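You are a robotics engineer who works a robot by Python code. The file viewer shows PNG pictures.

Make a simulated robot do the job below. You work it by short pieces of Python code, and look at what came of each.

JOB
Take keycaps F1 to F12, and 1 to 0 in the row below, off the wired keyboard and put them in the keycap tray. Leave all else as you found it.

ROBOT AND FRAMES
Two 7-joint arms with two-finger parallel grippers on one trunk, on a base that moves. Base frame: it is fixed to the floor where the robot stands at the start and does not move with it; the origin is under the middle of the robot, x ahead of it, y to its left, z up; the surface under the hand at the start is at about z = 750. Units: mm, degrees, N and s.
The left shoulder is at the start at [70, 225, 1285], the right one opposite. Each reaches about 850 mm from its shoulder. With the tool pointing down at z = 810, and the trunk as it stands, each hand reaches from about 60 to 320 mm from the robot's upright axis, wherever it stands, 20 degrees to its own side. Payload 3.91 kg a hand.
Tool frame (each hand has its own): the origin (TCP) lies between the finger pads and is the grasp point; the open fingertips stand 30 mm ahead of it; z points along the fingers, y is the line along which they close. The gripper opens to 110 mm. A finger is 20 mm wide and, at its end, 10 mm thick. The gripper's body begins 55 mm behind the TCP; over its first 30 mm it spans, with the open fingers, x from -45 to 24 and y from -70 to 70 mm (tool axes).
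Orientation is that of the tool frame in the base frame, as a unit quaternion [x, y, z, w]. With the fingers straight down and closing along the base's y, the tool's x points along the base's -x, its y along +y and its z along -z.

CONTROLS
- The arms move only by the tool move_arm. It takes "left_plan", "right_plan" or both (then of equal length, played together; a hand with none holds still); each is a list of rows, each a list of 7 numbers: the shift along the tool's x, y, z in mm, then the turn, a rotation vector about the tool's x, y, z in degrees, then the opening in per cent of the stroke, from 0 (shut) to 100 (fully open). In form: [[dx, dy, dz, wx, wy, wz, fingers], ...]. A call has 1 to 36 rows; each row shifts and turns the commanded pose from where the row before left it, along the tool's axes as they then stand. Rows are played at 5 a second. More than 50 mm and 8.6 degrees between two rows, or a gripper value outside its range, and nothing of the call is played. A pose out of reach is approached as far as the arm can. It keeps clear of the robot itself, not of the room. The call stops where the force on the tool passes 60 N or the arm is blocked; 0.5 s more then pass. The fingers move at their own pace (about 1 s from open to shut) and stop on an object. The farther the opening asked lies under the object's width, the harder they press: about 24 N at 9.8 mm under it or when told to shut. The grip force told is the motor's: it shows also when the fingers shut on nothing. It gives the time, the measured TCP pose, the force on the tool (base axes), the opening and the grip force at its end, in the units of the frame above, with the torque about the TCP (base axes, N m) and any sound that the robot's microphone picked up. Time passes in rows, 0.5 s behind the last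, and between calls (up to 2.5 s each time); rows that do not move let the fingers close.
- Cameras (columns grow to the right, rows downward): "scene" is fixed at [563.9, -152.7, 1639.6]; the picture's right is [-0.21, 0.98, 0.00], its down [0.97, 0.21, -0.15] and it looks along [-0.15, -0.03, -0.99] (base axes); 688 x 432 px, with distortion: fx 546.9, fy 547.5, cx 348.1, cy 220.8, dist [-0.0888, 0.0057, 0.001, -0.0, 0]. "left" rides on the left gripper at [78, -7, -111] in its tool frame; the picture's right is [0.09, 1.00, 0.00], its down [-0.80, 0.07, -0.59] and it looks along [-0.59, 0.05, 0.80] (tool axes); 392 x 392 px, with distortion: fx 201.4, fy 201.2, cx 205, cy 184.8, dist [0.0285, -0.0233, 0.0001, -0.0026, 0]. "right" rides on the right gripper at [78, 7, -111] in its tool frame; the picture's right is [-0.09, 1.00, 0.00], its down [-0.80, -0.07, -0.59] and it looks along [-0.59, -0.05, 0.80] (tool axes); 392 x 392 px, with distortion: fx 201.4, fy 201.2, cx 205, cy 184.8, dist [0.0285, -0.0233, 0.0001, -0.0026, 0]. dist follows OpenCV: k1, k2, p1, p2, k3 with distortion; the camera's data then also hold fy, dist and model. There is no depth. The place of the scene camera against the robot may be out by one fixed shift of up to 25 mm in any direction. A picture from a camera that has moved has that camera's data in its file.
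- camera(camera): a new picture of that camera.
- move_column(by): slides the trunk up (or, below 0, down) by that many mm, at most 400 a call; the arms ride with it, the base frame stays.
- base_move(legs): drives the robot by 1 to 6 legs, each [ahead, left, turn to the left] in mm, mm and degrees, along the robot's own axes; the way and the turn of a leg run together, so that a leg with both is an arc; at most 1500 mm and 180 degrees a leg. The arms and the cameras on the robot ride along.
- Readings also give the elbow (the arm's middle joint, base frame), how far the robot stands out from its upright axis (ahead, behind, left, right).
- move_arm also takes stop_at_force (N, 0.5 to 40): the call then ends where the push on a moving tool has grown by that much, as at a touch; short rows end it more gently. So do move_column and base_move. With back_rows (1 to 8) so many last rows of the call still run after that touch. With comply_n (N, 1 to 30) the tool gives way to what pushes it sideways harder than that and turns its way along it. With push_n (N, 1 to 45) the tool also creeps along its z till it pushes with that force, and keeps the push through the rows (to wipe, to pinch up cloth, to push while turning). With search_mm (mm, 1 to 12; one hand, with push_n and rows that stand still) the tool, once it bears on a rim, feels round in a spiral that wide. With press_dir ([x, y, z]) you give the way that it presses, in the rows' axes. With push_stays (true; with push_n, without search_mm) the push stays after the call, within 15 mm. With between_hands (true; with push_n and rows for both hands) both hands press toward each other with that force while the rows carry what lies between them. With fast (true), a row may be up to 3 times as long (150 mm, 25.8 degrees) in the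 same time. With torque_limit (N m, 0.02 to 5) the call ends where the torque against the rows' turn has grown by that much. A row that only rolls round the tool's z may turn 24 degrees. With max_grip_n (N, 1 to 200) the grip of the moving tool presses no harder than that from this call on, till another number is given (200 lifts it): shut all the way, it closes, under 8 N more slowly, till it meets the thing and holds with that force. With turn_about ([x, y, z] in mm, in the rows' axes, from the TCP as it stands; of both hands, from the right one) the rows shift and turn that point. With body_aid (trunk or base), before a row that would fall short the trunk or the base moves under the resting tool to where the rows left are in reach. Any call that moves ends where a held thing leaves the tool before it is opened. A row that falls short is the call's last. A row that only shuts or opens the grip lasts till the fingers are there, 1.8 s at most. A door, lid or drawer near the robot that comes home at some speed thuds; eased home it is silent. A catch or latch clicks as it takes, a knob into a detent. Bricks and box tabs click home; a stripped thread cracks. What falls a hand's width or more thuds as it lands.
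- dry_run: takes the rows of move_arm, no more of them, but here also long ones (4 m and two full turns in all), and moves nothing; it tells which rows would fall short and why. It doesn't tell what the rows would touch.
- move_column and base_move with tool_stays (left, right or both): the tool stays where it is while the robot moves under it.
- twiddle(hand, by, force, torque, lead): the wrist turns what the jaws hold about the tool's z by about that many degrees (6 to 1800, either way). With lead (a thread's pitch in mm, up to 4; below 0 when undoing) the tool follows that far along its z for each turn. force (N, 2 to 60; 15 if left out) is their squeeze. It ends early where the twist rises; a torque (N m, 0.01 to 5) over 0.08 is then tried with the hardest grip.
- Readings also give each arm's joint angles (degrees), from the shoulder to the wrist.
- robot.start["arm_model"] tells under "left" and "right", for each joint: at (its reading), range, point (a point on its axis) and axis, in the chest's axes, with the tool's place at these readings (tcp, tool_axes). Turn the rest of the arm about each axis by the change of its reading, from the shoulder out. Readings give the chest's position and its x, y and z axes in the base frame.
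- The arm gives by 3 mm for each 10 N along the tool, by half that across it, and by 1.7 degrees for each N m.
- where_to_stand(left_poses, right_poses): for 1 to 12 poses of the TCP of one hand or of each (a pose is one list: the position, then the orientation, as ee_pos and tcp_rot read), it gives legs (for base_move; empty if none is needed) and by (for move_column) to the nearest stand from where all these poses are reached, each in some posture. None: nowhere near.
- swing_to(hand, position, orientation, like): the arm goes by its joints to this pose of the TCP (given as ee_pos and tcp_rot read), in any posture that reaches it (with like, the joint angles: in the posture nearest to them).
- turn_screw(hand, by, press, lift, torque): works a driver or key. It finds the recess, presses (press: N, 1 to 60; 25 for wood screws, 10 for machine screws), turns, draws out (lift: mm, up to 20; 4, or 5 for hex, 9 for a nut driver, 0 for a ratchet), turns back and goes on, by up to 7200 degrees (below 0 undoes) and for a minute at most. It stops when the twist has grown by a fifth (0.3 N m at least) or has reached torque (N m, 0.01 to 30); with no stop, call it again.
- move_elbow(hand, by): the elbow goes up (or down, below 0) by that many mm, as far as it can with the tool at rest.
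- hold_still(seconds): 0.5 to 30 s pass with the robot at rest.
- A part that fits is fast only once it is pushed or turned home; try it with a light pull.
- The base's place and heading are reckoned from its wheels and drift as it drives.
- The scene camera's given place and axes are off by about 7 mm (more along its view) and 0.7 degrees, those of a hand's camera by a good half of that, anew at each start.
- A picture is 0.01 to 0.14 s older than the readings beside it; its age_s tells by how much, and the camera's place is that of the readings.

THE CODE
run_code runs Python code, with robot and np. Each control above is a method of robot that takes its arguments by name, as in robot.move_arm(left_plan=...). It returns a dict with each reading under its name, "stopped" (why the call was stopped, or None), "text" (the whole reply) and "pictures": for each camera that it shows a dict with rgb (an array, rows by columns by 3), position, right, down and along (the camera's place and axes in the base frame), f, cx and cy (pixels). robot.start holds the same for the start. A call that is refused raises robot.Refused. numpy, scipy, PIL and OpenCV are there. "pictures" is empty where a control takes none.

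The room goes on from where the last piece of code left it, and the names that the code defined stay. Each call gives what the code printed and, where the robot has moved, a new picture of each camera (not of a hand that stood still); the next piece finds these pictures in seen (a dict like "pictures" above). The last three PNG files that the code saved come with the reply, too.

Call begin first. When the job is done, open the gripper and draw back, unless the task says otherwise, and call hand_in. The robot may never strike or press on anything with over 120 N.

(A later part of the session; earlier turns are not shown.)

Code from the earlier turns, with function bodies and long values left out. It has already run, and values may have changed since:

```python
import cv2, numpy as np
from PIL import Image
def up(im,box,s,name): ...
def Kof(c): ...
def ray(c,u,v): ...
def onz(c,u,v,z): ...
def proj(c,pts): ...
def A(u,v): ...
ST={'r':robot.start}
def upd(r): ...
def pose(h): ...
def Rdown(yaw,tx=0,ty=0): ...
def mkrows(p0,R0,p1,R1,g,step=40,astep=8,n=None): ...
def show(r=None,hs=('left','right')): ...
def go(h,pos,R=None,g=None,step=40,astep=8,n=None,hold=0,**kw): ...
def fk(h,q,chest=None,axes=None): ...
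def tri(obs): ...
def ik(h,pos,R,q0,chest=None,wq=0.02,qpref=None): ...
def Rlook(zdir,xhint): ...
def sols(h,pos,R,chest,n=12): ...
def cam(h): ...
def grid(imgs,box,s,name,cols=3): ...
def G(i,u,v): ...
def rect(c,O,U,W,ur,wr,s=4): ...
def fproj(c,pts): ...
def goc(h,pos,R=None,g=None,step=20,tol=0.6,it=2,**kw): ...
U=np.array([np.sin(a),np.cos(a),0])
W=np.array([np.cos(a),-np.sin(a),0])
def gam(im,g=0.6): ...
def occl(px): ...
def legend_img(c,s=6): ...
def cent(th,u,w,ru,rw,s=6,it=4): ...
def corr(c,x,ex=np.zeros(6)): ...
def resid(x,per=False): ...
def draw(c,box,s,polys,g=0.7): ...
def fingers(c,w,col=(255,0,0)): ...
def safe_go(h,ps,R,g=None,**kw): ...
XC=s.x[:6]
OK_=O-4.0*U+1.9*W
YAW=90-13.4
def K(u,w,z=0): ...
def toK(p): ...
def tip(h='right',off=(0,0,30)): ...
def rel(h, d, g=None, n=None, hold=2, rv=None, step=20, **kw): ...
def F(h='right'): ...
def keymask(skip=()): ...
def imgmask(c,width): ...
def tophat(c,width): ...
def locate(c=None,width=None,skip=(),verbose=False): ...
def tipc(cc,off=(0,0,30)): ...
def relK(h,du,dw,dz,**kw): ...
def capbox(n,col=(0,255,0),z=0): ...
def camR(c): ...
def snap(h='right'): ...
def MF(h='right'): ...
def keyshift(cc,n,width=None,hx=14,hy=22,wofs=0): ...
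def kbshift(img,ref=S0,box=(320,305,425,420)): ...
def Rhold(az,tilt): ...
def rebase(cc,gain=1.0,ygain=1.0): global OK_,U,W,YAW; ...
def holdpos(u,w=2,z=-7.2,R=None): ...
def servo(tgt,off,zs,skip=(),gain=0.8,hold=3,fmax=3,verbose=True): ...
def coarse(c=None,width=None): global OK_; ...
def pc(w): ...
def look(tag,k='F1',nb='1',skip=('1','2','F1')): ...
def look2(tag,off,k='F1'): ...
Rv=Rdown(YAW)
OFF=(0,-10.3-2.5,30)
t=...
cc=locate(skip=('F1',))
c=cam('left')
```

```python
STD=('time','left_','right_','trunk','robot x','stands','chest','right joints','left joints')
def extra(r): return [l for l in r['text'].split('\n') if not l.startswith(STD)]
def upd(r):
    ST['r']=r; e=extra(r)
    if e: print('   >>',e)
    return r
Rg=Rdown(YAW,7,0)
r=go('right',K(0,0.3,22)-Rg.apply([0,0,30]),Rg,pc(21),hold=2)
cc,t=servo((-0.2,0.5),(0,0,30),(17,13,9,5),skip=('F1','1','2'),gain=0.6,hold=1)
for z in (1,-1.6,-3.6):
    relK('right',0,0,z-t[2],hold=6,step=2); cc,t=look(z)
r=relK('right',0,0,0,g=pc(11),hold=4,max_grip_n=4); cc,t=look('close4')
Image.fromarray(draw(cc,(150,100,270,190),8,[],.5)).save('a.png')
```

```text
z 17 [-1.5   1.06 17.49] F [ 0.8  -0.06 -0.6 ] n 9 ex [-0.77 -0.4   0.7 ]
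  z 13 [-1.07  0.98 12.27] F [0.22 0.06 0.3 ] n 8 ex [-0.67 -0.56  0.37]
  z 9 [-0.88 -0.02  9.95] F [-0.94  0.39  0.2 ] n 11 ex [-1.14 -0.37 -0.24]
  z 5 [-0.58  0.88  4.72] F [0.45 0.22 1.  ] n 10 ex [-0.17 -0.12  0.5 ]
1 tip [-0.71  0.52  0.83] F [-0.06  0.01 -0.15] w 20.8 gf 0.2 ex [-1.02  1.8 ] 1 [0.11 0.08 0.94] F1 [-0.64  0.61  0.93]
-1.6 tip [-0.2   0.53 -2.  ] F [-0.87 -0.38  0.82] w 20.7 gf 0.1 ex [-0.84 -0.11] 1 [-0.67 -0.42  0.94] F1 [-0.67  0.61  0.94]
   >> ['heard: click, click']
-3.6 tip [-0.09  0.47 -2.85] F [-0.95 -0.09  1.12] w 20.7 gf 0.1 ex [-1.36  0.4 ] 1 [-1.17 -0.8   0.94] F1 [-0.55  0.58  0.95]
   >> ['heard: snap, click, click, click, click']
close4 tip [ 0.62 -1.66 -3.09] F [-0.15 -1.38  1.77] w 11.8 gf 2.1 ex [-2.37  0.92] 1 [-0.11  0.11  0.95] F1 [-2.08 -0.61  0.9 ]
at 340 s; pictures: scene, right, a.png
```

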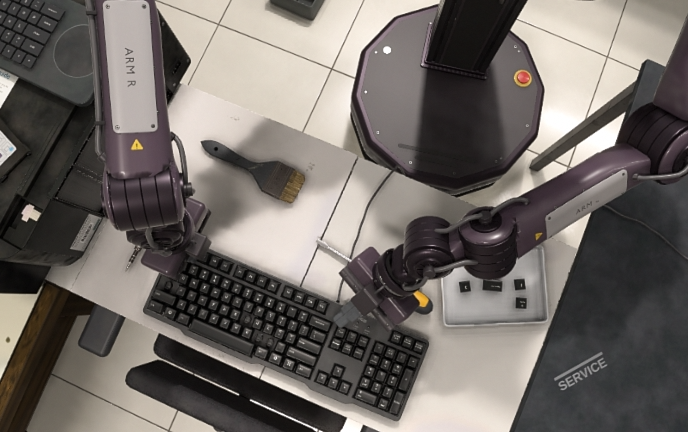

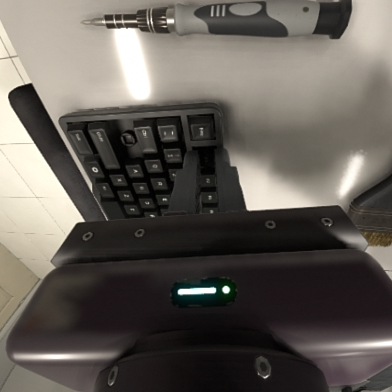

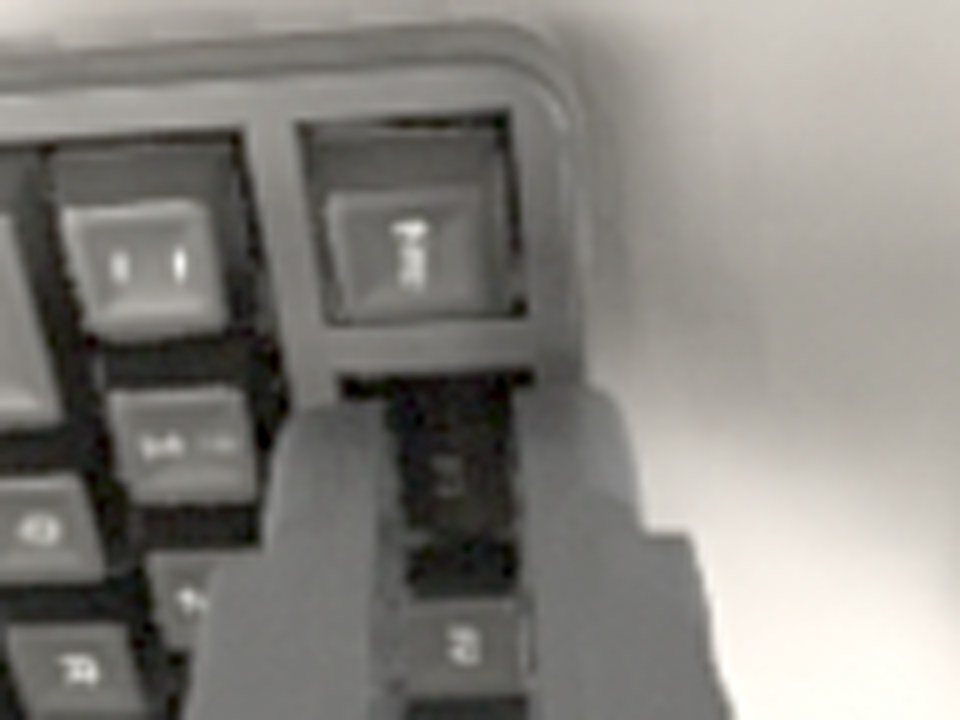

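```python
relK('right',0,0,0,g=pc(18),hold=3,max_grip_n=200)
relK('right',0,0,16,n=4,hold=1)
cc=locate(verbose=True);rebase(cc,0.7,0.5);print(keyshift(locate(skip=('F1',)),'F1',hy=10))
Rv=Rdown(YAW)
OFF=(0,-10.0-2.5,30)
r=go('right',K(0,-11,14)-Rv.apply(OFF),Rv,pc(5),hold=3)
cc,t=servo((0,-10.6),OFF,(10,6,3),skip=('F1',),gain=0.6,hold=1)
for z in (0,-4.5):
    relK('right',0,0,z-t[2],hold=6,step=2); cc,t=look2(z,OFF)
for i in range(12):
    relK('right',0,0.6,0,hold=8); cc,t=look2(i,OFF)
    if abs(MF()[1])>2.3: break
for du in (-1.5,-1.5,1.5,1.5,1.5):
    relK('right',du,0,0,hold=8); cc,t=look2('du',OFF)
```

```text
loc n 9 err 0.06 ex [-1.98  0.82 -0.    0.03 -0.01 -0.32]
[0.08 0.08 0.93]
  z 10 [  0.95 -10.61  10.37] F [ 0.22 -0.45  0.  ] n 15 ex [-0.05 -0.01  0.83]
  z 6 [  1.14 -10.06   6.11] F [0.53 0.61 0.5 ] n 15 ex [ 0.09 -0.48  0.37]
  z 3 [  0.55 -11.05   3.11] F [-0.28  0.15 -0.1 ] n 15 ex [-0.42 -0.06  0.34]
0 tip [ -0.03 -10.59   0.44] F [-0.19 -0.09 -0.22] w 5.0 ex [-1.22 -0.21] F1 [0.11 0.11 0.96]
-4.5 tip [ -0.41 -10.75  -3.97] F [0.15 0.2  0.09] w 5.0 ex [-0.41 -0.47] F1 [0.08 0.14 0.94]
0 tip [-0.51 -9.55 -3.86] F [-0.1  -0.02  0.15] w 5.0 ex [-0.59 -0.59] F1 [0.08 0.11 0.94]
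1 tip [ 0.03 -8.74 -3.39] F [-0.53 -0.49  0.06] w 4.9 ex [-0.26  0.49] F1 [0.05 0.05 0.94]
2 tip [ 0.05 -8.71 -3.4 ] F [-0.79 -0.84 -0.21] w 4.9 ex [-0.24  0.5 ] F1 [0.05 0.05 0.94]
3 tip [ 0.32 -8.74 -3.73] F [-0.66 -0.62  0.23] w 4.9 ex [-0.12  0.5 ] F1 [-0.08 -0.08  0.94]
4 tip [ 0.36 -8.29 -4.2 ] F [ 0.46 -2.45  0.46] w 4.5 ex [-0.85 -0.63] F1 [-0.39 -0.08  0.93]
du tip [ 0.06 -8.33 -4.59] F [ 2.32 -2.73  0.27] w 4.5 ex [-0.68 -0.03] F1 [-0.61 -0.08  0.94]
du tip [-2.64 -8.97 -4.39] F [ 0.1  -0.36 -0.38] w 4.7 ex [-1.71 -0.31] F1 [-0.11  0.05  0.96]
du tip [-1.54 -8.87 -4.49] F [-0.1  -0.64 -0.28] w 4.6 ex [-1.59  0.93] F1 [-0.14  0.08  0.96]
du tip [ 0.03 -8.9  -5.  ] F [-1.49 -1.16  0.29] w 4.4 ex [-2.44  0.01] F1 [0.02 0.02 0.94]
du tip [ 1.78 -9.12 -4.78] F [ 0.02 -0.27  0.24] w 4.6 ex [-2.01  0.36] F1 [-0.08  0.02  0.95]
at 369 s; pictures: scene, right
```

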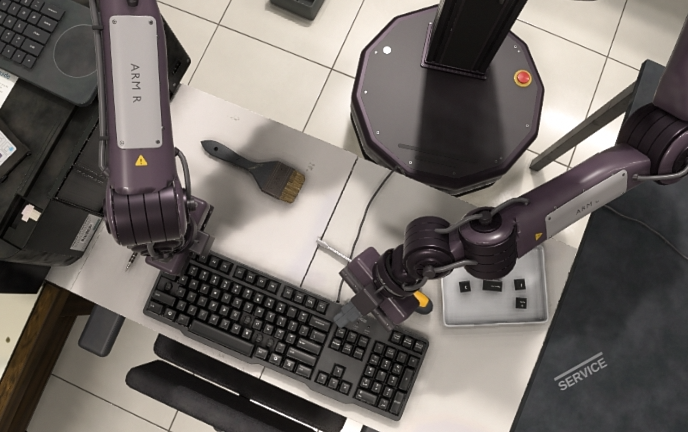

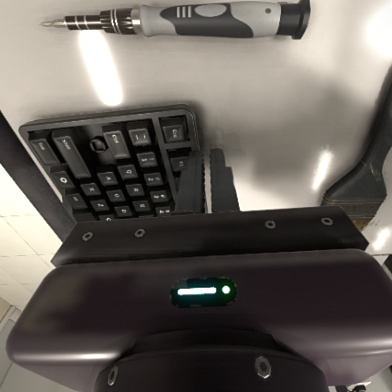

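```python
relK('right',0,-3,0,hold=1);relK('right',0,0,18,n=4,hold=1)
cc=locate(verbose=True);rebase(cc,0.7,0.5)
Rt=Rdown(YAW,9,0)
OFF=(0,30,30)
r=go('right',K(0,-10.8,14)-Rt.apply(OFF),Rt,pc(60),hold=3)
cc,t=servo((0,-10.5),OFF,(10,6,3),skip=('F1',),gain=0.6,hold=1)
for z in (0,-4.5):
    relK('right',0,0,z-t[2],hold=6,step=2); cc,t=look2(z,OFF)
for i in range(12):
    relK('right',0,0.6,0,hold=8); cc,t=look2(i,OFF)
    if abs(MF()[1])>2.0: break
for du in (-1.5,-1.5,1.5,1.5,1.5):
    relK('right',du,0,0,hold=8); cc,t=look2('du',OFF)
```

```text
loc n 16 err 0.06 ex [-2.23 -0.34 -0.34  0.11  0.01 -0.38]
  z 10 [ -0.66 -10.85  10.08] F [ 0.34 -0.37  0.5 ] n 16 ex [-0.49 -0.74 -0.02]
  z 6 [  0.36 -10.99   5.25] F [-0.35 -0.24  0.3 ] n 14 ex [-0.44  0.1   0.32]
  z 3 [ -0.61 -11.06   3.8 ] F [1.23 0.07 0.3 ] n 12 ex [-0.56  0.35  0.07]
0 tip [  0.25 -10.89  -0.33] F [0.13 0.04 0.12] w 60.1 ex [-0.49 -0.4 ] F1 [-0.11  0.14  0.91]
-4.5 tip [  0.07 -10.42  -5.05] F [ 0.15 -0.14  0.04] w 60.1 ex [-0.15 -0.87] F1 [0.02 0.14 0.92]
0 tip [  0.41 -10.3   -5.46] F [-0.09  0.08  0.17] w 60.1 ex [-0.17 -0.96] F1 [-0.08  0.14  0.93]
1 tip [  0.39 -10.3   -5.47] F [-0.27 -0.04 -0.08] w 60.1 ex [-0.17 -0.87] F1 [-0.08  0.11  0.93]
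2 tip [ 0.19 -9.02 -5.86] F [-0.26 -0.34  0.7 ] w 60.1 ex [-0.28 -0.37] F1 [-0.05  0.11  0.98]
3 tip [-0.06 -8.62 -5.66] F [ 0.16 -2.46  1.22] w 60.7 ex [-0.62 -0.11] F1 [-0.08  0.11  0.98]
du tip [-1.91 -8.56 -5.67] F [ 0.5  -2.17  1.29] w 60.3 ex [-0.4  -0.63] F1 [-0.08  0.08  0.97]
du tip [-2.85 -8.37 -4.99] F [ 1.03 -2.62  0.13] w 60.8 ex [-1.03  0.19] F1 [-0.05  0.11  0.94]
du tip [-2.75 -8.24 -5.43] F [-0.39 -2.46  0.19] w 60.8 ex [-1.08  0.5 ] F1 [-0.33  0.11  0.93]
du tip [-1.11 -8.49 -5.61] F [-0.24 -2.56  0.5 ] w 60.8 ex [-1.07  0.67] F1 [-0.42 -0.08  0.95]
du tip [ 1.1  -8.85 -5.79] F [ 0.08 -1.29  0.94] w 60.1 ex [-0.34 -0.62] F1 [-0.11  0.11  0.96]
at 394 s; pictures: scene, right
```

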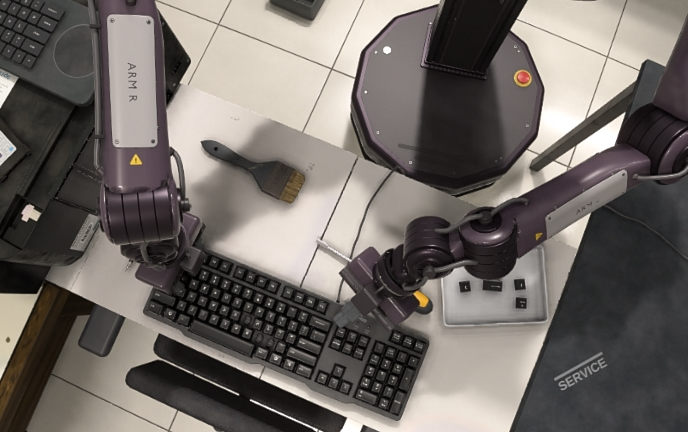

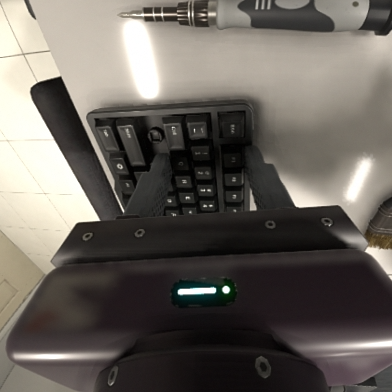

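```python
relK('right',0,-3,0,hold=1);relK('right',0,0,18,n=4,hold=1)
cc=locate(verbose=True);rebase(cc,0.7,0.5)
Rg=Rdown(YAW,8,0)
r=go('right',K(0,0,22)-Rg.apply([0,0,30]),Rg,pc(20.5),hold=3)
cc,t=servo((0,0),(0,0,30),(17,13,9,5),skip=('F1','1','2'),gain=0.6,hold=1)
for z in (1,-2.2,-4.5):
    relK('right',0,0,z-t[2],hold=6,step=2); cc,t=look(z)
```

```text
loc n 17 err 0.06 ex [-1.33 -0.39 -1.08  0.02  0.13 -0.34]
  z 17 [-0.14 -0.02 17.38] F [ 0.33  0.14 -0.1 ] n 9 ex [ 0.29  0.32 -0.43]
  z 13 [-1.25 -0.54 13.59] F [-0.72 -0.07  0.4 ] n 8 ex [ 0.82 -0.52  0.04]
  z 9 [-0.6  -0.06  9.35] F [-0.07 -0.39  1.  ] n 8 ex [-0.19 -0.4   0.14]
  z 5 [0.16 0.23 4.41] F [-0.15  0.84  0.3 ] n 9 ex [0.51 0.61 0.08]
1 tip [0.08 1.04 1.28] F [-0.03  0.12  0.06] w 20.1 gf 0.0 ex [-0.56 -0.01] 1 [-0.14 -0.05  0.96] F1 [-0.2   0.08  0.93]
-2.2 tip [-0.07  0.62 -2.41] F [ 0.2  -0.33  0.99] w 19.9 gf 0.1 ex [ 0.25 -0.02] 1 [-0.86 -0.58  0.94] F1 [-0.11  0.08  0.94]
   >> ['heard: click, click']
-4.5 tip [-0.01  0.46 -3.86] F [-0.36 -0.28  1.09] w 20.3 gf 0.0 ex [-0.42 -0.11] 1 [-1.61 -1.14  0.93] F1 [0.08 0.08 0.93]
at 405 s; pictures: scene, right
```

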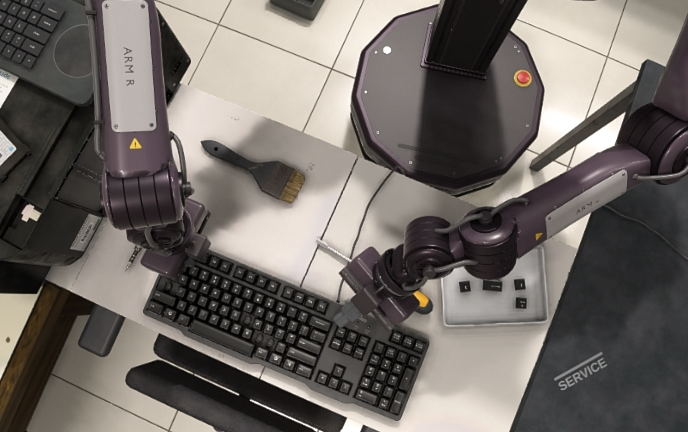

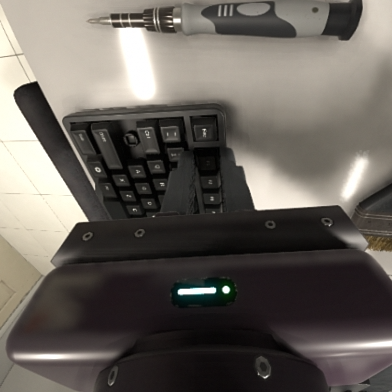

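```python
relK('right',0,0,-0.9,hold=4); cc,t=look('deeper')
r=relK('right',0,0,0,g=pc(6.5),hold=0); cc,t=look('firm')
r=upd(robot.hold_still(seconds=1)); cc,t=look('wait')
Image.fromarray(draw(cc,(150,100,270,190),8,[],.5)).save('a.png')
```

```text
deeper tip [ 0.06  0.45 -4.38] F [-1.07  0.08  2.29] w 20.3 gf 0.1 ex [-0.45 -0.12] 1 [-1.86 -1.36  0.94] F1 [-0.08  0.11  0.9 ]
   >> ['heard: click']
firm tip [ 1.01 -3.74 -2.6 ] F [-1.02 -1.92  3.94] w 7.4 gf 2.7 ex [-2.66 -0.47] 1 [0.05 0.08 0.94] F1 [ 0.61 -1.14  0.52]
wait tip [ 0.97 -3.8  -2.68] F [ 0.3  -4.72  6.24] w 7.4 gf 3.1 ex [-2.72 -0.47] 1 [ 0.08 -0.05  0.94] F1 [-2.11 -1.02  0.68]
at 408 s; pictures: scene, right, a.png
```

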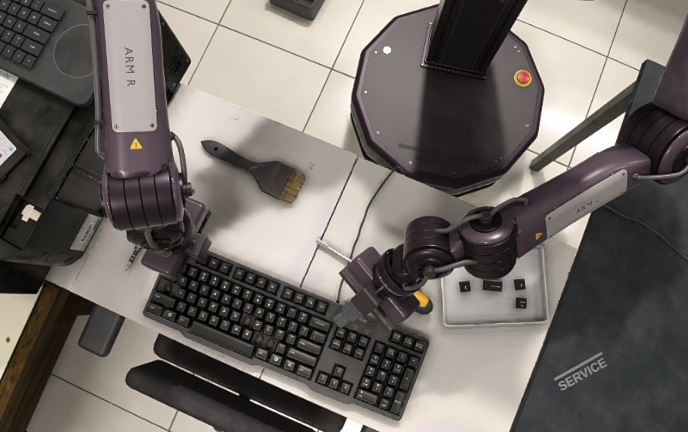

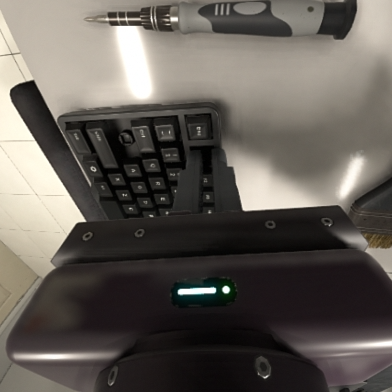

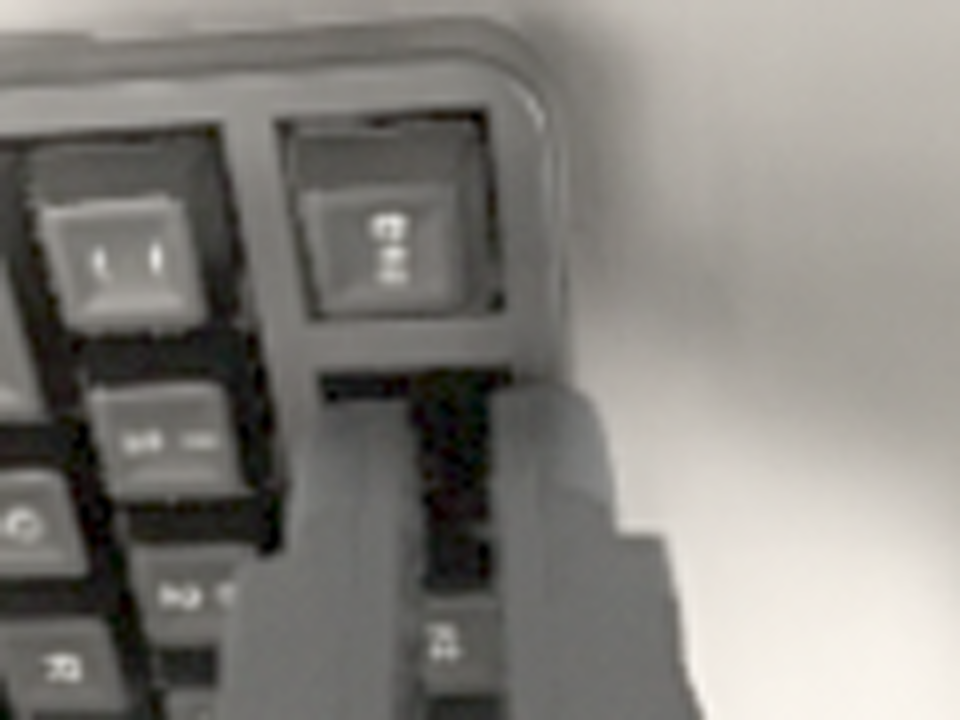

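```python
relK('right',0,0,0,g=pc(18),hold=3)
relK('right',0,0,25,n=4,hold=1)
cc=locate(verbose=True);rebase(cc,0.7,0.5);print(keyshift(locate(skip=('F1',)),'F1',hy=10),kbshift(cam('scene')))
Rt=Rdown(YAW,16,0)
OFF=(0,45,30)
r=go('right',K(60,-17,20)-Rt.apply(OFF),Rt,pc(90),hold=3)
cc,t=servo((60,-17),OFF,(10,0,-7,-12),gain=0.6,hold=1)
for i in range(14):
    relK('right',0,0.6,0,hold=6); cc,t=look2(i,OFF,'F2')
    if abs(MF()[1])>2.0: break
for du in (-1.5,-1.5,1.5,1.5,1.5):
    relK('right',du,0,0,hold=8); cc,t=look2('du',OFF,'F2')
```

```text
>> ['heard: click']
loc n 9 err 0.04 ex [-2.58  0.04 -1.91  0.05 -0.01 -0.58]
[ 0.08 -0.11  0.97] [[ 3.8  12.62  0.64]
 [ 3.68 -1.43  0.88]]
  z 10 [ 58.23 -17.71   9.19] F [0.2  1.08 0.2 ] n 34 ex [ 1.4  -1.01 -0.17]
  z 0 [ 59.37 -17.07  -1.05] F [0.  0.  0.9] n 33 ex [ 0.46 -0.33  0.22]
  z -7 [ 59.55 -16.43  -7.37] F [0.05 0.3  0.6 ] n 33 ex [ 1.68 -0.06  0.31]
  z -12 [ 60.12 -17.54 -12.73] F [-0.03  0.41 -1.  ] n 31 ex [-0.02  0.13 -0.43]
0 tip [ 60.56 -17.24 -12.58] F [-0.22 -0.06 -0.05] w 89.7 ex [0.3  0.38] F2 [0.08 0.08 0.95]
1 tip [ 60.57 -17.25 -12.59] F [0.24 0.22 0.22] w 89.7 ex [0.3  0.39] F2 [0.11 0.08 0.95]
2 tip [ 60.19 -16.16 -12.86] F [-0.33 -0.45  0.18] w 89.9 ex [ 0.08 -0.46] F2 [-0.08  0.11  0.96]
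3 tip [ 60.23 -15.79 -12.87] F [ 0.26 -2.48 -1.19] w 90.3 ex [ 0.48 -0.58] F2 [-0.08 -0.14  0.98]
du tip [ 58.91 -15.86 -12.32] F [ 1.72 -2.95 -0.49] w 90.3 ex [-0.09 -0.55] F2 [ 0.05 -0.14  0.98]
du tip [ 57.25 -15.82 -12.62] F [ 1.99 -3.08  0.45] w 90.3 ex [0.29 0.65] F2 [-0.05 -0.14  0.97]
du tip [ 56.89 -15.87 -12.26] F [ 1.   -2.25 -0.93] w 90.2 ex [ 1.01 -0.47] F2 [ 0.08 -0.17  0.97]
du tip [ 57.41 -15.79 -12.33] F [-1.98 -3.38  0.86] w 90.5 ex [ 0.08 -0.08] F2 [0.08 0.11 0.96]
du tip [ 58.83 -15.92 -12.63] F [-1.49 -2.43  0.41] w 90.1 ex [ 1.02 -0.08] F2 [ 0.08 -0.17  0.97]
at 432 s; pictures: scene, right
```

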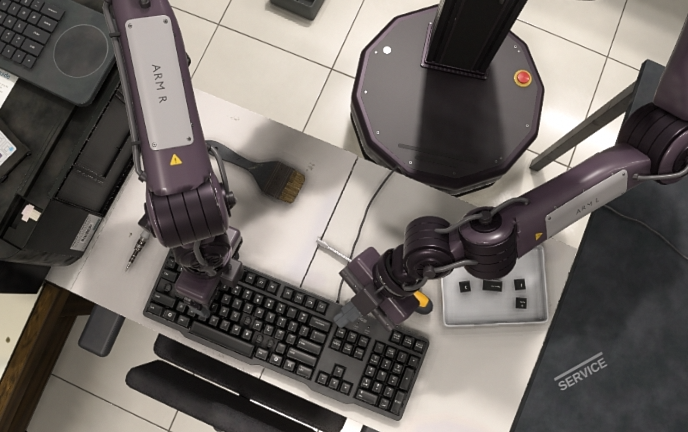

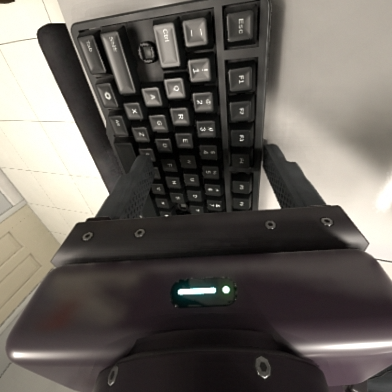

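```python
relK('right',0,-3,0,hold=1);relK('right',0,0,45,n=5,hold=1)
r=go('right',K(100,0,90),Rdown(YAW),pc(30),hold=1)
relK('left',0,0,14,n=7,hold=1); relK('left',0,0,70,n=4,hold=1)
LPARK=([540,300,930],Rhold(10,52))
r=safe_go('left',LPARK[0],LPARK[1],0,step=30,hold=1); show()
print(kbshift(cam('scene')))
```

```text
t 442.6 stopped None chest [5.3, -0.2, 1142.2]
  left [537.6, 300.0, 926.3] [-0.078, 0.895, 0.037, 0.438] F [-1.0, -0.2, 0.7] w 0.0 gf 18.8 J [9.2, 44.9, -0.4, 124.0, -62.4, -62.1, 97.6] E [124.1, 433.8, 935.2]
  right [595.9, -309.8, 861.6] [-0.641, 0.767, 0.001, 0.0] F [0.3, 0.4, -1.0] w 30.2 gf 0.1 J [104.0, 35.2, -121.2, 65.4, -73.3, 19.9, 40.2] E [322.1, -385.8, 1195.0]
[[-6.89 17.16  0.57]
 [ 4.14 -2.77  0.87]]
at 443 s; pictures: scene, right, left
```

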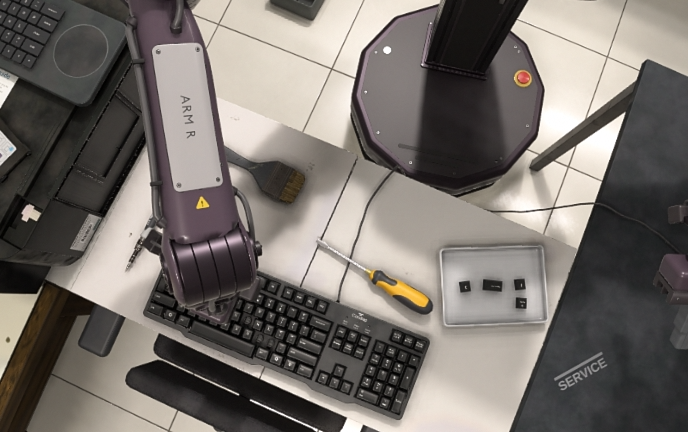

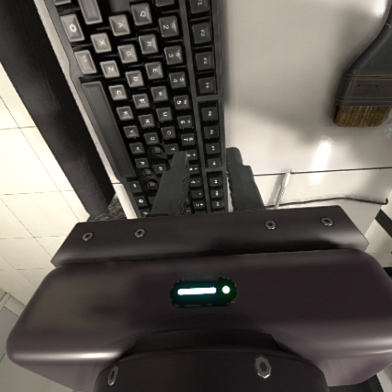

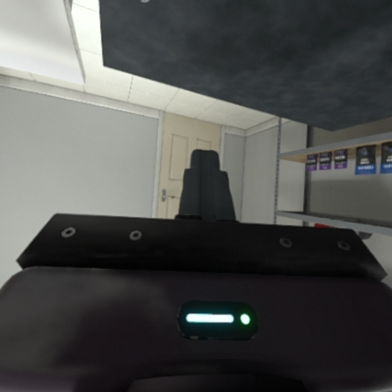

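```python
TV=[]
for ps in ([530,-100,870],[520,80,860],[510,130,840]):
    r=safe_go('right',ps,Rdown(77),pc(30),step=30,hold=2)
    if r: show(hs=['right']); TV.append(corr(snap(),XC))
grid([v['rgb'] for v in TV[1:]],(40,0,392,220),3,'a.png',1)
```

```text
t 445.4 stopped None chest [5.0, 1.1, 1140.2]
  right [526.9, -101.1, 869.6] [-0.622, 0.783, -0.003, -0.002] F [0.7, -0.7, -0.1] w 30.2 gf 0.0 J [105.7, 21.4, -114.2, 86.4, -72.8, 15.4, 77.2] E [349.1, -317.0, 1209.5]
t 447.5 stopped None chest [3.3, 2.2, 1143.5]
  right [523.4, 81.0, 858.9] [-0.623, 0.782, 0.0, 0.002] F [0.6, -0.2, 0.0] w 30.2 gf 0.1 J [100.1, -9.7, -112.2, 60.2, -73.5, 20.0, 83.9] E [358.2, -157.4, 1186.4]
t 448.4 stopped None chest [3.3, 2.4, 1143.5]
  right [509.8, 129.5, 841.4] [-0.623, 0.782, 0.0, 0.001] F [0.2, -0.4, -0.4] w 30.2 gf 0.1 J [97.1, -19.4, -113.5, 50.1, -73.5, 21.3, 84.3] E [345.9, -107.5, 1168.4]
at 448 s; pictures: scene, right, a.png
```

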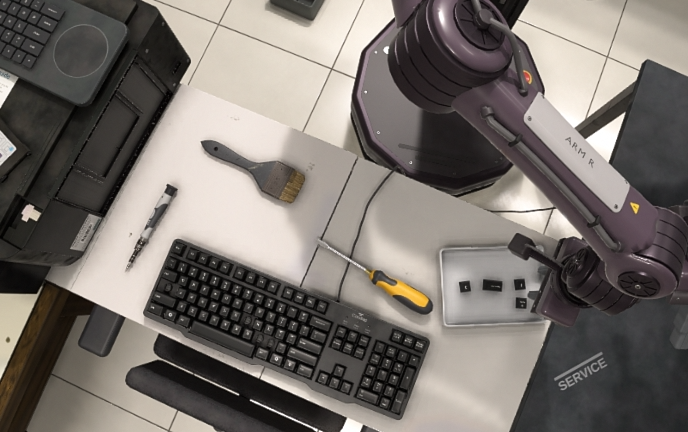

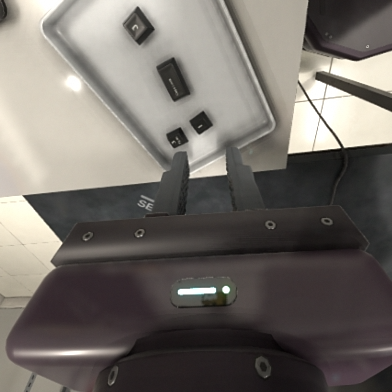

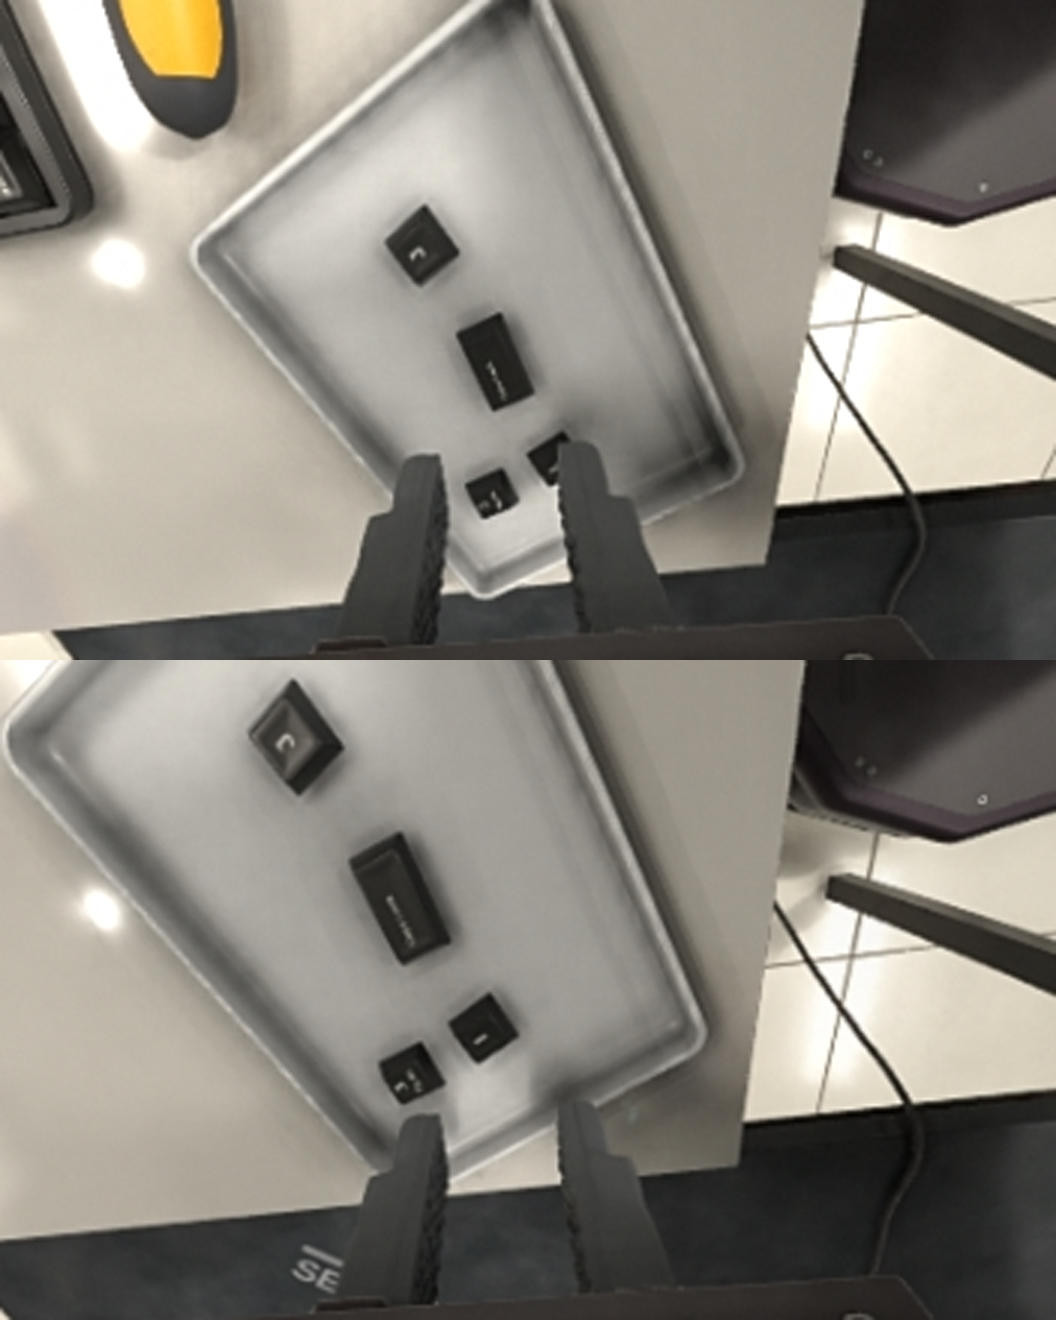

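```python
def T2(i,u,v): return (TV[1+i],40+(u+.5)/3-.5,(v-660*i+.5)/3-.5)
print('cornerA',tri([T2(0,196,252),T2(1,8,738)]))
print('cornerC',tri([T2(0,740,468),T2(1,703,1030)]))
print('J legend',tri([T2(0,417,256),T2(1,286,743)]))
print('J base corner',tri([T2(0,459,243),T2(1,344,746)]),tri([T2(0,427,204),T2(1,294,679)]))
X=np.array([1.,0,0]);Y=np.array([0,1.,0])
ims=[rect(TV[1],[0,0,z],Y,X,(-50,200),(410,630),3) for z in (752,768)]
Image.fromarray(np.hstack(ims)).save('a.png')
```

```text
cornerA (array([596.17,   7.98, 770.22]), [0.6, 0.6])
cornerC (array([448.34, 128.64, 781.35]), [0.6, 0.6])
J legend (array([533.69,  30.38, 766.87]), [0.5, 0.5])
J base corner (array([522.72,  33.81, 749.76]), [0.4, 0.4]) (array([526.75,  19.14, 759.99]), [0.0, 0.0])
at 448 s; pictures: a.png
```

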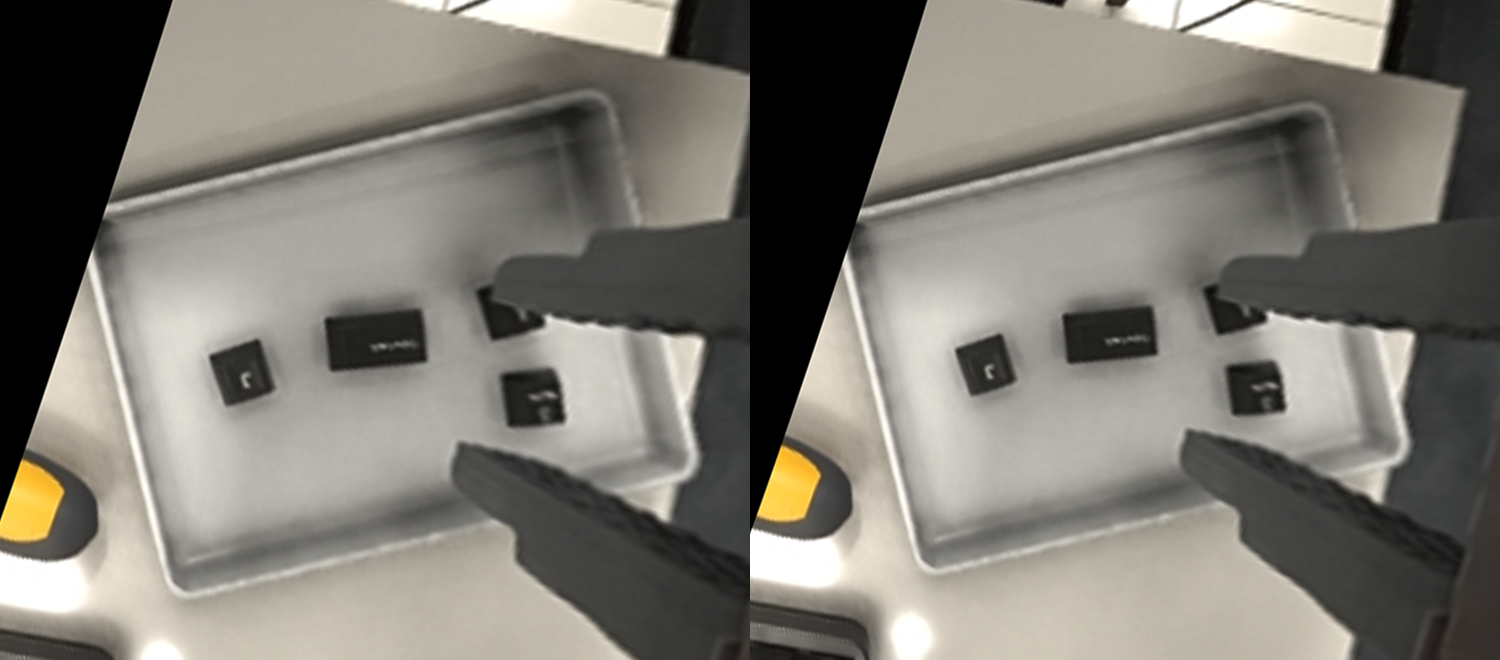

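```python
Rj=Rdown(107)
r=safe_go('right',[534,30,840],Rj,pc(28),step=20,hold=1)
r=go('right',[534,30,805],Rj,pc(28),step=10,hold=2); show(hs=['right'])
c=corr(snap(),XC); JV=[c]
def tipw(c): return c['tcp'][0]+c['tcp'][1].apply([0,0,30])
print(tipw(c))
def topview(c,ctr,yaw,z,half=25,s=12):
    a=np.radians(yaw);u=np.array([np.cos(a),np.sin(a),0]);w=np.array([np.sin(a),-np.cos(a),0])
    im=gam(rect(c,[ctr[0],ctr[1],z],u,w,(-half,half),(-half,half),s),.6).copy()
    for k in range(-half,half+1,5):
        x=int((k+half)*s); col=(255,0,0) if k==0 else (0,160,255)
        cv2.line(im,(x,0),(x,12),col,1);cv2.line(im,(0,x),(12,x),col,1)
    cv2.drawMarker(im,(half*s,half*s),(255,0,0),cv2.MARKER_CROSS,14,1)
    return im
Image.fromarray(np.hstack([topview(c,(534,30),107,z) for z in(752,761)])).save('a.png')
```

```text
t 451.6 stopped None chest [4.6, 1.2, 1138.8]
  right [534.5, 28.9, 804.4] [0.806, -0.592, -0.001, 0.002] F [0.3, -0.8, -0.5] w 28.3 gf 0.0 J [99.9, -4.4, -122.6, 66.0, -62.6, 22.0, 55.6] E [365.9, -185.0, 1178.2]
[535.38  29.06 774.58]
at 452 s; pictures: scene, right, a.png
```

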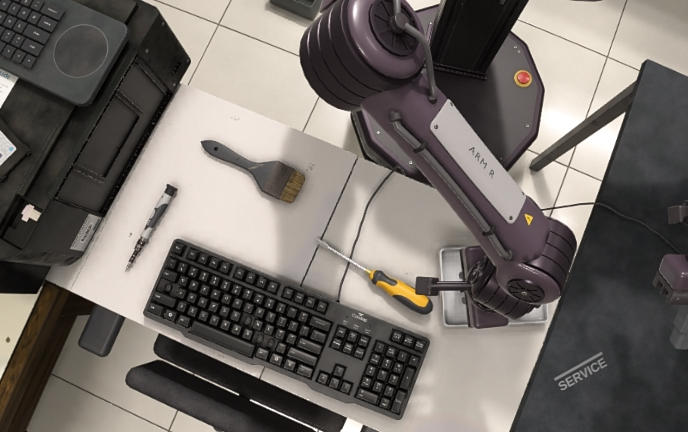

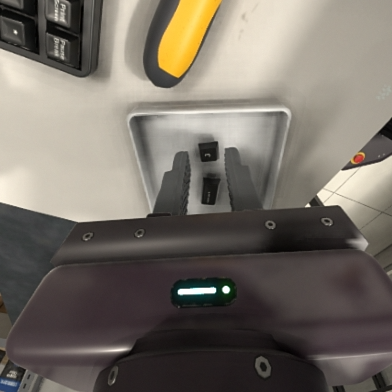

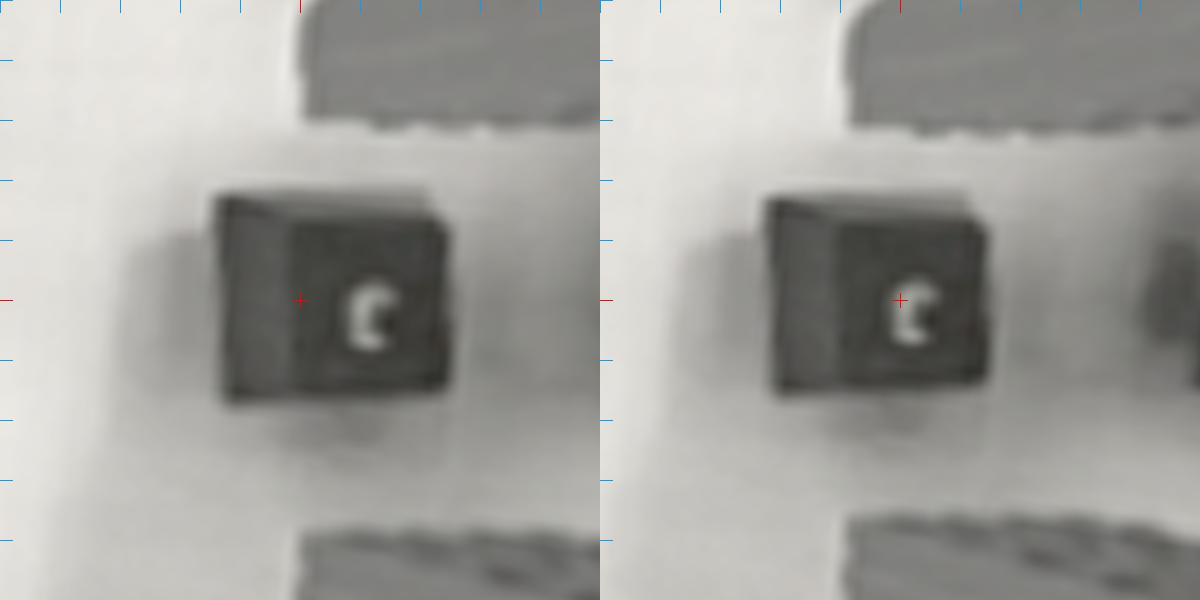

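```python
a=np.radians(107);uj=np.array([np.cos(a),np.sin(a),0]);wj=np.array([np.sin(a),-np.cos(a),0])
JC=np.array([534,30,0])+1.6*uj-0.3*wj
d=JC-tipw(c);d[2]=0
p0,R0=pose('right')
r=go('right',p0+d+[0,0,-14],Rdown(108.5),pc(24),step=4,hold=2)
for i in range(16):
    r=rel('right',[0,0,-1],hold=3); c=corr(snap(),XC)
    print(tipw(c),MF())
    if MF()[2]>1.2: break
JV.append(c)
Image.fromarray(np.hstack([topview(c,JC,108.5,z) for z in(752,760)])).save('a.png')
```

```text
[533.93  32.49 758.98] [-0.19 -0.17  0.28]
[534.44  32.77 757.74] [ 0.1  -0.07  0.27]
[533.12  33.06 757.34] [-0.02 -0.1   0.16]
[533.78  32.15 755.88] [-0.02  0.61  0.16]
[534.78  33.03 755.19] [-0.04  0.15  0.14]
[534.83  33.03 755.24] [ 0.11 -0.1  -0.34]
[535.63  32.53 754.69] [-0.3   0.01  2.6 ]
at 459 s; pictures: scene, right, a.png
```

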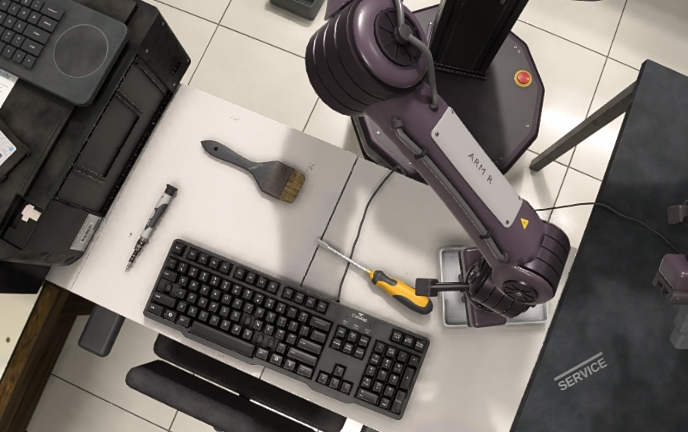

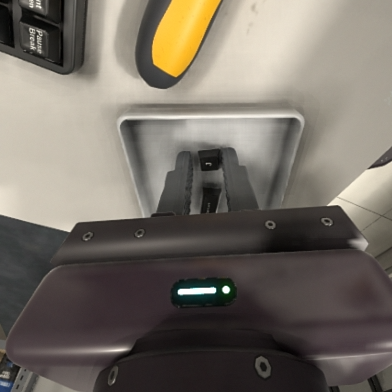

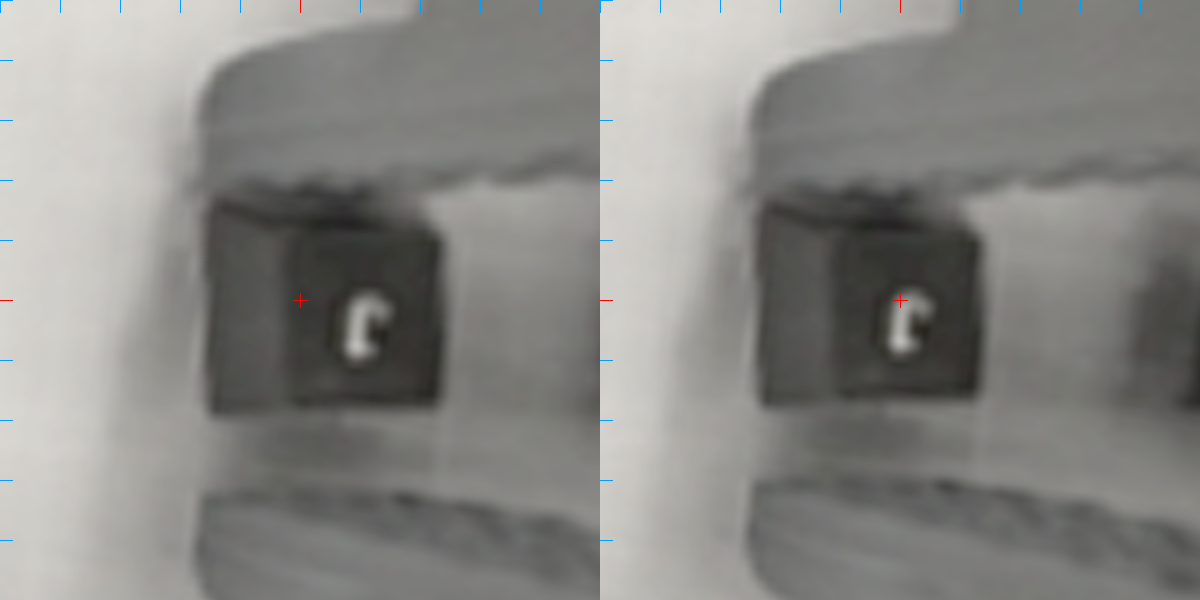

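```python
r=rel('right',-1.2*wj+[0,0,1.2],hold=3);print(MF())
r=rel('right',[0,0,0],g=pc(8),hold=0,max_grip_n=3);print(r['time'],r['right_gripper_width'],r['right_grasp_force'],F())
cs=[corr(snap(),XC)]
r=rel('right',[0,0,4],n=2,hold=0);print(r['time'],r['right_gripper_width'],r['right_grasp_force'],F(),r['stopped']);cs.append(corr(snap(),XC))
for i in range(4):
    r=upd(robot.hold_still(seconds=1.5));print(r['time'],r['right_gripper_width'],r['right_grasp_force'],MF());cs.append(corr(snap(),XC))
print([tipw(c)[2] for c in cs])
grid([gam(c['rgb']) for c in cs],(175,135,240,185),8,'a.png',3)
```

```text
[-0.07 -0.17  0.07]
   >> ['stopped in row 1 (right hand): the held thing left the tool; the commanded pose is now the measured one']
462.0 19.3 1.3 [0.58 0.4  0.8 ]
463.1 17.4 3.0 [-1.04 -0.12  0.6 ] None
464.6 17.5 3.2 [-0.31 -0.03 -0.15]
466.1 17.5 3.0 [ 0.1  -0.16 -0.06]
467.6 17.5 3.1 [ 0.03  0.16 -0.11]
469.1 17.5 3.2 [-0.02 -0.26  0.03]
[np.float64(753.0012066983145), np.float64(757.945242604452), np.float64(757.8931310416948), np.float64(757.8931310416948), np.float64(757.8931310416948), np.float64(757.8969573174282)]
at 469 s; pictures: scene, right, a.png
```

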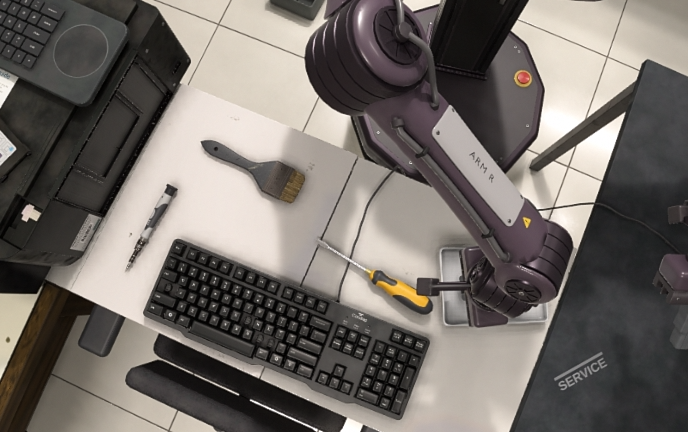

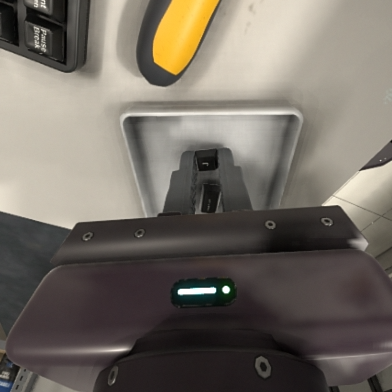

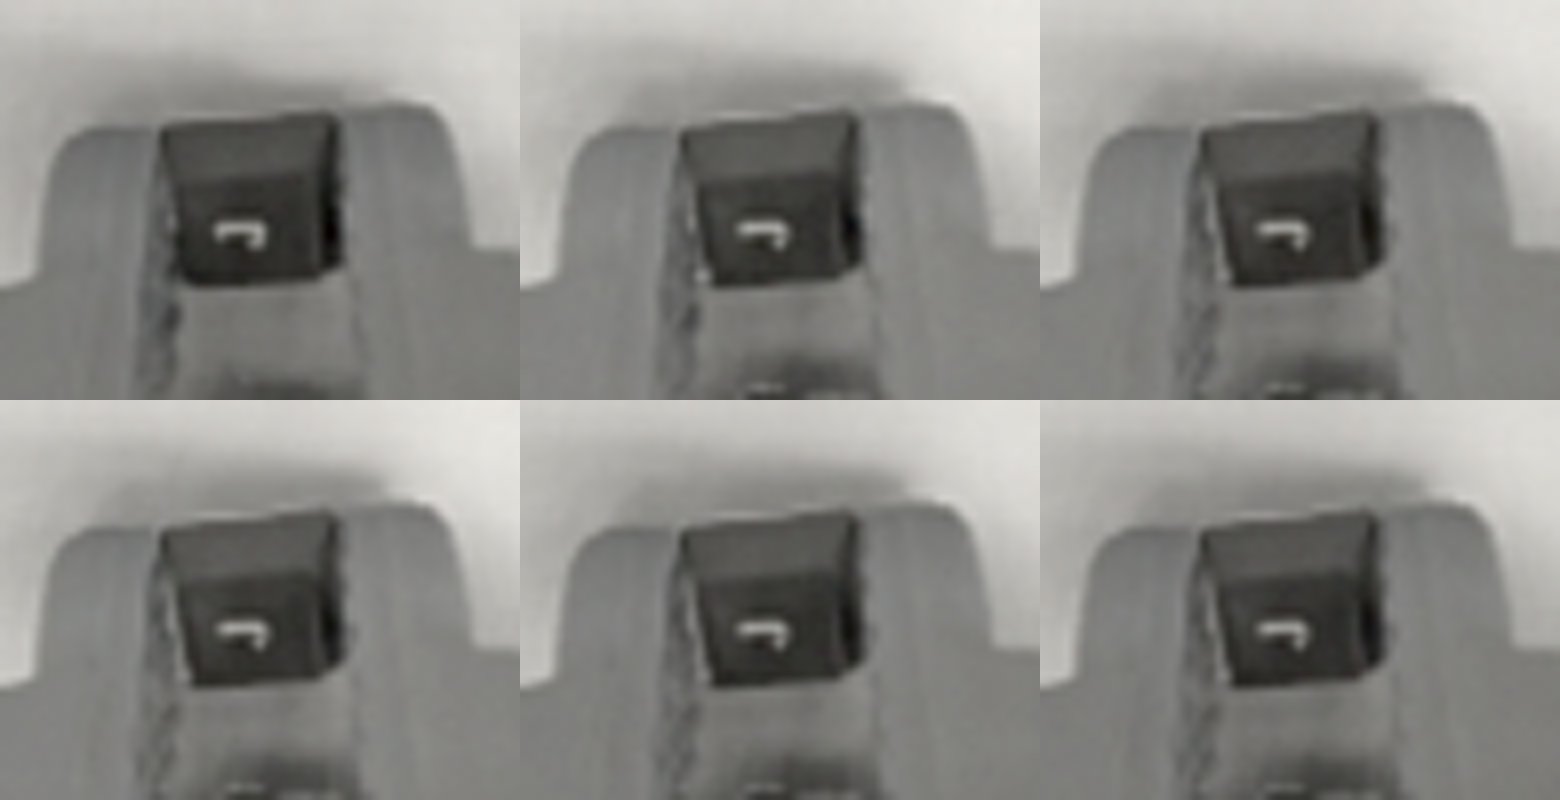

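```python
def wd(tag=''): 
    r=ST['r']; c=corr(snap(),XC); print(tag,r['time'],'w',r['right_gripper_width'],'gf',r['right_grasp_force'],MF(),'tipz',tipw(c)[2].round(1)); return c
cs=[]
def trial(up,gn):
    rel('right',[0,0,0],g=pc(22),hold=2); 
    rel('right',[0,0,up],n=2,hold=2); cs.append(wd('open'))
    rel('right',[0,0,0],g=pc(9),hold=3,max_grip_n=gn)
    rel('right',[0,0,0],hold=3); cs.append(wd('closed'))
    rel('right',[0,0,2.5],n=2,hold=3); cs.append(wd('lifted'))
    upd(robot.hold_still(seconds=3)); cs.append(wd('wait'))
    rel('right',[0,0,-2.5],n=2,hold=2); wd('down')
rel('right',[0,0,-3.6],n=3,hold=3); wd('down')
trial(3,3)
grid([gam(c['rgb']) for c in cs],(175,130,240,185),6,'a.png',4)
```

```text
down 470.4 w 17.5 gf 3.5 [ 0.01  0.28 -0.17] tipz 754.6
open 473.2 w 22.7 gf 0.1 [ 0.16 -0.28  0.42] tipz 758.3
closed 476.1 w 16.7 gf 3.0 [0.46 0.61 1.49] tipz 759.1
lifted 477.2 w 16.1 gf 1.9 [ 0.08 -0.19  0.82] tipz 759.8
wait 480.2 w 16.1 gf 1.5 [-0.09 -0.04  0.8 ] tipz 759.8
down 481.1 w 16.5 gf 2.9 [-0.53 -0.42  1.47] tipz 758.7
at 481 s; pictures: scene, a.png
```

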